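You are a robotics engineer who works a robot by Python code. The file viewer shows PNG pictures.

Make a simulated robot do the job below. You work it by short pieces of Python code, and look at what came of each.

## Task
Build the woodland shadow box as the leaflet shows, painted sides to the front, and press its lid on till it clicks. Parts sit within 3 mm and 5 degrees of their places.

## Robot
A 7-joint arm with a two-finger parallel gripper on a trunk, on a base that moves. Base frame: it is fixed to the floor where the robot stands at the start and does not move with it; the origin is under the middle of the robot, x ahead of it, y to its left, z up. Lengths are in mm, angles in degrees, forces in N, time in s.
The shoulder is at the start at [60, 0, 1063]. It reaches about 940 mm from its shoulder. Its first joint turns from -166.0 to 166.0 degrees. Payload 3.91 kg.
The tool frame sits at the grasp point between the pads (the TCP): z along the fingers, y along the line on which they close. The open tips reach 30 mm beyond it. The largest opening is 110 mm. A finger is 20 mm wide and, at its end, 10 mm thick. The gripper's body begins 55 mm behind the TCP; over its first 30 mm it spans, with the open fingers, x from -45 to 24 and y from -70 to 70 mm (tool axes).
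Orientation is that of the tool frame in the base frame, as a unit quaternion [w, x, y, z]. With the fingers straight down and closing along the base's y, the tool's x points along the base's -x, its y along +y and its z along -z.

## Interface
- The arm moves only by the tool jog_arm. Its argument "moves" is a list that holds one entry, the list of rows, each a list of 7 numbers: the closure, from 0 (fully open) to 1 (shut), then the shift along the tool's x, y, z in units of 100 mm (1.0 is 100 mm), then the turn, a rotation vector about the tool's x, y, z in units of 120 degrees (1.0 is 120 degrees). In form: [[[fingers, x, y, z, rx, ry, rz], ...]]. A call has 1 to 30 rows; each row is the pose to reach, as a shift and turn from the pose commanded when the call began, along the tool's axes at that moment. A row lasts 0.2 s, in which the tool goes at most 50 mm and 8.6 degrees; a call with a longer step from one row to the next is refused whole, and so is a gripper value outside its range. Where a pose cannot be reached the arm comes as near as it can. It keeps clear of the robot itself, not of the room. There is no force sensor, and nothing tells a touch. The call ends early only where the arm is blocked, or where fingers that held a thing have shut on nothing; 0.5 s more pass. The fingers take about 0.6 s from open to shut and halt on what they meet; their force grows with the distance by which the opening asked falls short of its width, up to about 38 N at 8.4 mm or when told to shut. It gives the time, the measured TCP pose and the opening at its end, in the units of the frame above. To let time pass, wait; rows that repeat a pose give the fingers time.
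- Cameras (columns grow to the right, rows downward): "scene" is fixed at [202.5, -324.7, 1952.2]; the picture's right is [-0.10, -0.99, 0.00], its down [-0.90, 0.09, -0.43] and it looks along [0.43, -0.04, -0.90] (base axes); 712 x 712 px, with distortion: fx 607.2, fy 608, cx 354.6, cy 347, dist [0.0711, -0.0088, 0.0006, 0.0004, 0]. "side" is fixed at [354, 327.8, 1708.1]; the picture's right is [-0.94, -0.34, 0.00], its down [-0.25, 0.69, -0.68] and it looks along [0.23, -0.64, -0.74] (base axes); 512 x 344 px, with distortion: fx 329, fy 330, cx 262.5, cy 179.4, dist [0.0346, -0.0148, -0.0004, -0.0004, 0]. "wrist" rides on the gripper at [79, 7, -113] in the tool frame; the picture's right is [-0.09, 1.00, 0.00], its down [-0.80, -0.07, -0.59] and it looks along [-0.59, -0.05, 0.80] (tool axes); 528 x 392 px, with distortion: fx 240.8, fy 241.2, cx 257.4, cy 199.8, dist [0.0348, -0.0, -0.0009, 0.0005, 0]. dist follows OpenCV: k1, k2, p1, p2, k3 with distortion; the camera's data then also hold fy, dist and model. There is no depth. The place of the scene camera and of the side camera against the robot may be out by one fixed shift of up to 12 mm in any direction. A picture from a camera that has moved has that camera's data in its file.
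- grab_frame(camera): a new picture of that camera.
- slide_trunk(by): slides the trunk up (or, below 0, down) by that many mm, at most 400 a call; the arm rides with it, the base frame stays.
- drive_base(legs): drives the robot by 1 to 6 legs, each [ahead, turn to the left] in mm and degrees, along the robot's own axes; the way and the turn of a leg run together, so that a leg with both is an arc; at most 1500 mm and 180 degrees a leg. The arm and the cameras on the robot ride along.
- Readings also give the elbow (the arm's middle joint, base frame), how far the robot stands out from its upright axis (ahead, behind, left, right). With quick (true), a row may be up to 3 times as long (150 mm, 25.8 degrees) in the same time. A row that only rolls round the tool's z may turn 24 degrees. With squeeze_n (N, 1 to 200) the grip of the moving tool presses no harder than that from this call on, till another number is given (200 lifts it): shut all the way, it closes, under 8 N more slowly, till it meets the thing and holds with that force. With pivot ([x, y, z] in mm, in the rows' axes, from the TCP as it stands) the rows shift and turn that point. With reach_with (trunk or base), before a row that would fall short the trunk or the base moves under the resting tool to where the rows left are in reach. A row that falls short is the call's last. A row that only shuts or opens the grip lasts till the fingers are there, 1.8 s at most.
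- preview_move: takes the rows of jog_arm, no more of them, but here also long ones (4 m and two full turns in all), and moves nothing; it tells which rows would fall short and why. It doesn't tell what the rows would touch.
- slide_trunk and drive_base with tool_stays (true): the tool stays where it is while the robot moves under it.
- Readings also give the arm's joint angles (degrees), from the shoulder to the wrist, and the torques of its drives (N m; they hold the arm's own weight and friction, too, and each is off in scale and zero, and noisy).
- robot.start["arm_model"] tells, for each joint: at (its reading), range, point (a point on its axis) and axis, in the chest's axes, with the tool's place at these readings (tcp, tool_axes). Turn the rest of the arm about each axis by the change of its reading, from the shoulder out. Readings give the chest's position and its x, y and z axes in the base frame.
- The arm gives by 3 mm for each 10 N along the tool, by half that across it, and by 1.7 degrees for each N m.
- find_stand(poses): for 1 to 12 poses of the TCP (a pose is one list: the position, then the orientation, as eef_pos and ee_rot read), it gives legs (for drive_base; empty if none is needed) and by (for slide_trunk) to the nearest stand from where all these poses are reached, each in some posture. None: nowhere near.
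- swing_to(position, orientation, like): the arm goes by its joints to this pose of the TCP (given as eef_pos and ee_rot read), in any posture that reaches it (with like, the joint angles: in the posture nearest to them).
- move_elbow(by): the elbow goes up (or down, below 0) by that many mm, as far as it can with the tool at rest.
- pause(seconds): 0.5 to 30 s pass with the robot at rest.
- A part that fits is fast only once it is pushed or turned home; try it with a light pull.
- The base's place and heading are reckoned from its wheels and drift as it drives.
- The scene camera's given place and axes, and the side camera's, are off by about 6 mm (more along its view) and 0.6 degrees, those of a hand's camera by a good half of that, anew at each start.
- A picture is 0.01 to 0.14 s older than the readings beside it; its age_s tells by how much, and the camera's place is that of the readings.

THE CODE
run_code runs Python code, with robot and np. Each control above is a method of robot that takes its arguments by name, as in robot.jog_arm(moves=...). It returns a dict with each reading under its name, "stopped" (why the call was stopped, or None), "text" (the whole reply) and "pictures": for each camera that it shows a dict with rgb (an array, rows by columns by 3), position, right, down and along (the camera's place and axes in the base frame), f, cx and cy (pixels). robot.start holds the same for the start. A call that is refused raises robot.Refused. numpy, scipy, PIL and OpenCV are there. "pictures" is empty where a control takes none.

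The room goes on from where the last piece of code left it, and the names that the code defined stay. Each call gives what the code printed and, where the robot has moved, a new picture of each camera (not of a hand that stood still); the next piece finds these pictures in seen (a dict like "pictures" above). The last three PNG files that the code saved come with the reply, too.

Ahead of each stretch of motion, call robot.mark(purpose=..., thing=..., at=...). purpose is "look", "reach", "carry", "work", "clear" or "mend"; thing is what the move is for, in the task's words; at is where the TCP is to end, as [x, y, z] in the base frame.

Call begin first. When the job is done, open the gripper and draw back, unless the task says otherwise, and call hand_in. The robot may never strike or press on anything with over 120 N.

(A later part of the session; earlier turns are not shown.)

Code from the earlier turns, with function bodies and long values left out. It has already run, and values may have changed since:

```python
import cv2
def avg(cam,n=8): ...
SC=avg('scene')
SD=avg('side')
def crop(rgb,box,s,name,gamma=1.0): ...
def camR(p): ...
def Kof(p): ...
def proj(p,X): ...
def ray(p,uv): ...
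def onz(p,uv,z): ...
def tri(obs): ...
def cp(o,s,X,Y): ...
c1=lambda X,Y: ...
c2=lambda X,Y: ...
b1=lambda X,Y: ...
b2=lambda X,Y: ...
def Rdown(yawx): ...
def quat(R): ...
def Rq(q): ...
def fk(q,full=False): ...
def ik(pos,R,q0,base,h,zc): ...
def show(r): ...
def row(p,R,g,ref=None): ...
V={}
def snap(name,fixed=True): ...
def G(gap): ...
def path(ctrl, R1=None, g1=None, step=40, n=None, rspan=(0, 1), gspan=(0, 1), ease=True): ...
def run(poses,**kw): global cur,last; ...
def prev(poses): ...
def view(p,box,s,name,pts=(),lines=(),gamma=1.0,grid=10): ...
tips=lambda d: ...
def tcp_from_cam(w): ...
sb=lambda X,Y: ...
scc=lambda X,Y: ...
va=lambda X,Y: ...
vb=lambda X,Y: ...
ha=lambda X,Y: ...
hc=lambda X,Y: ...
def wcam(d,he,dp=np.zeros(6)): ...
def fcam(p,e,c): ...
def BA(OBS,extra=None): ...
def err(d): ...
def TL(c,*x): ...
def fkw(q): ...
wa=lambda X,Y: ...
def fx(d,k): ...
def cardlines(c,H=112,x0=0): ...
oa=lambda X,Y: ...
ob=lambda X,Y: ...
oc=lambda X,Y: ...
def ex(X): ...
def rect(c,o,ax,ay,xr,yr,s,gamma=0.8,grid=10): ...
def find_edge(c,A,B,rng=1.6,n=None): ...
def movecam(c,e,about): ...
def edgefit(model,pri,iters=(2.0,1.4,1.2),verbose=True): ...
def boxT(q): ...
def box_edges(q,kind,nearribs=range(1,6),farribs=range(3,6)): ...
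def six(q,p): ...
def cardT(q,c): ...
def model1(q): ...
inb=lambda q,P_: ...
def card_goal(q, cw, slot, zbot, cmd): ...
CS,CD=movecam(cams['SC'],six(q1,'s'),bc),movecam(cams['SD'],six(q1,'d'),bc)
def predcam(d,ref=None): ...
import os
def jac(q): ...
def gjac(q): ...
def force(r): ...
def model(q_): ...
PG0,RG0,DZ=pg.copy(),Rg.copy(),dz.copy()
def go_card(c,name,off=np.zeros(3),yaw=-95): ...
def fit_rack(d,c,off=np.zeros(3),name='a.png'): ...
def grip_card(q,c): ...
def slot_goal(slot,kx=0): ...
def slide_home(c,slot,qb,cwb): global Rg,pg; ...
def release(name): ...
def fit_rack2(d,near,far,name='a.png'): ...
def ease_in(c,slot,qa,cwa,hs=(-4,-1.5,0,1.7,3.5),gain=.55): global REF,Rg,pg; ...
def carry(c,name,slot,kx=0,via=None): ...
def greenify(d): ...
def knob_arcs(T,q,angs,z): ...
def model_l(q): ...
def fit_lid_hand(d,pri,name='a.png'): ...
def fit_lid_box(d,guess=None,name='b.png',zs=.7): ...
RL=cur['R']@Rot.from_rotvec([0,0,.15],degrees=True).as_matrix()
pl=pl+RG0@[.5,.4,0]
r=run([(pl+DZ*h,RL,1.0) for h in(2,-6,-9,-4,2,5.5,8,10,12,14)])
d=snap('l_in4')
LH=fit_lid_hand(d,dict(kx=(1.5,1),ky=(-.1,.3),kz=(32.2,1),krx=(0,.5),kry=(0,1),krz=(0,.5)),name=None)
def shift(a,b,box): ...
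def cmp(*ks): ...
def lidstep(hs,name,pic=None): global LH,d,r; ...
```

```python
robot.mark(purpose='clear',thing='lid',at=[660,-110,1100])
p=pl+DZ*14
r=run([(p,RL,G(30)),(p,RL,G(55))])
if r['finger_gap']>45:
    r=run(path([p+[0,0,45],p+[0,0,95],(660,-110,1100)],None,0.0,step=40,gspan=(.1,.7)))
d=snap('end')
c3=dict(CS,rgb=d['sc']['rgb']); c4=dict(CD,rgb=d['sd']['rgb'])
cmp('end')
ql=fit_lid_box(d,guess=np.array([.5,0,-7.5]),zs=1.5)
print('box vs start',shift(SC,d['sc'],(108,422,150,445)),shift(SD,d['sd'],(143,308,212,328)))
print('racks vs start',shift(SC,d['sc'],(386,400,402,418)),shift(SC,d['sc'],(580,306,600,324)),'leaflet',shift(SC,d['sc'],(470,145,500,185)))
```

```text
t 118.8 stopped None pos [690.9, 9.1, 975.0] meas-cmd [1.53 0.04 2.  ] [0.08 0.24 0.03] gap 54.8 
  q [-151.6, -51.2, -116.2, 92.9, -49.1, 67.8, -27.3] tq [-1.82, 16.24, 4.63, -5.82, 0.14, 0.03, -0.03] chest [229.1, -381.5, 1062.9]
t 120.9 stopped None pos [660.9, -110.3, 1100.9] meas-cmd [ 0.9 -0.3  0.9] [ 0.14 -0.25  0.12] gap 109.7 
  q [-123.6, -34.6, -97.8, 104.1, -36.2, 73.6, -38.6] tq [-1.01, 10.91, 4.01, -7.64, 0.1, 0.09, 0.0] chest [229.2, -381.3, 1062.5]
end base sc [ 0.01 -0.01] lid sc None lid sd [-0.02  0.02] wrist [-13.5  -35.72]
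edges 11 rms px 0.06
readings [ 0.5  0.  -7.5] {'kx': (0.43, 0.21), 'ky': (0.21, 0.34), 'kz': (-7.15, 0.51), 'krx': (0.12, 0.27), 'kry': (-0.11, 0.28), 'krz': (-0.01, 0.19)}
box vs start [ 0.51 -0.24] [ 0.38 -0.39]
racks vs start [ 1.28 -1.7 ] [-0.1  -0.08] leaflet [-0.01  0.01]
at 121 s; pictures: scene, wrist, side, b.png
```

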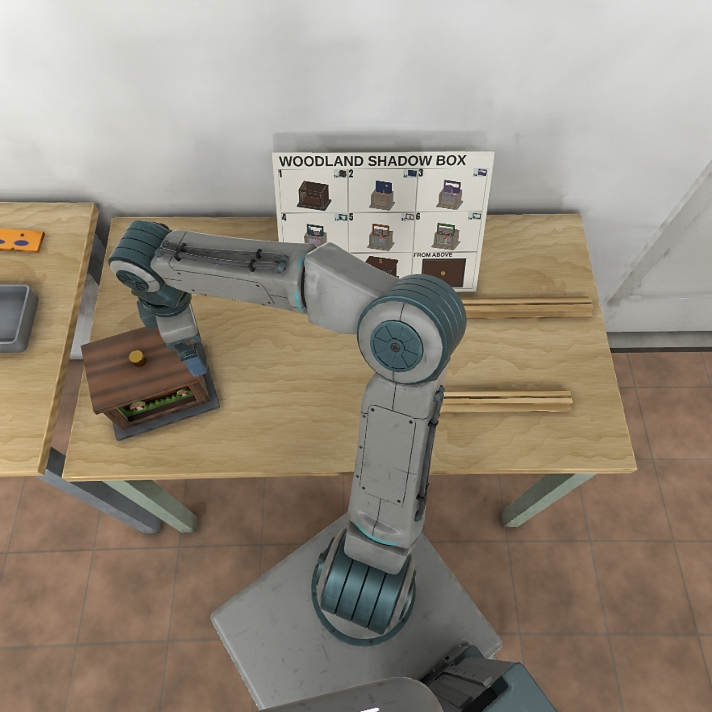

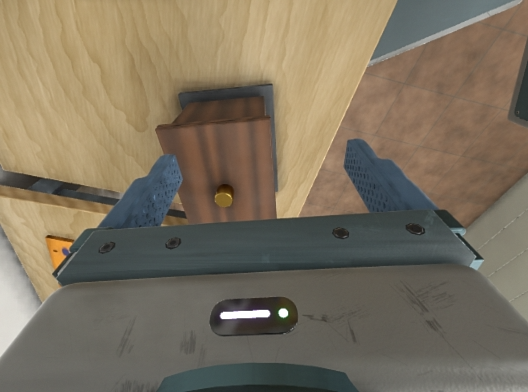

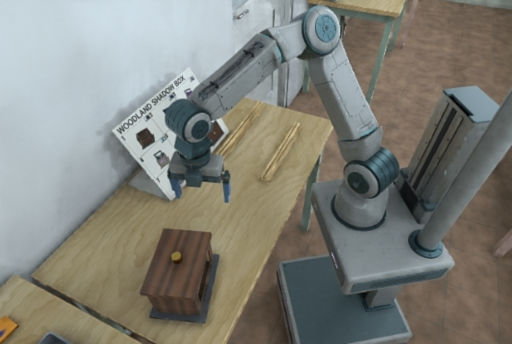

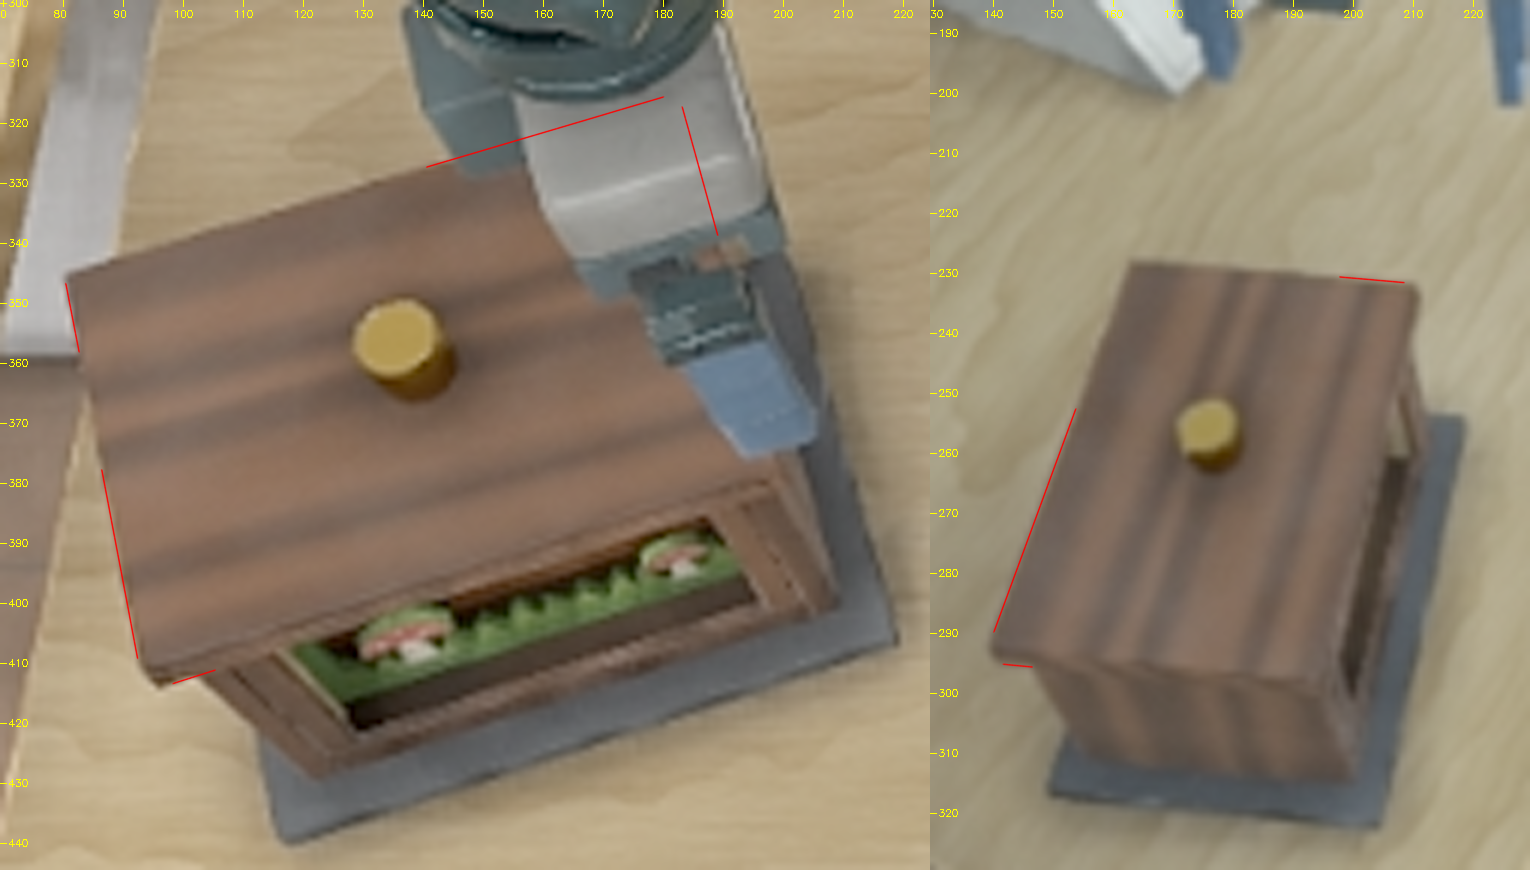

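Request:
hand_in()

```text
Handed in.
```

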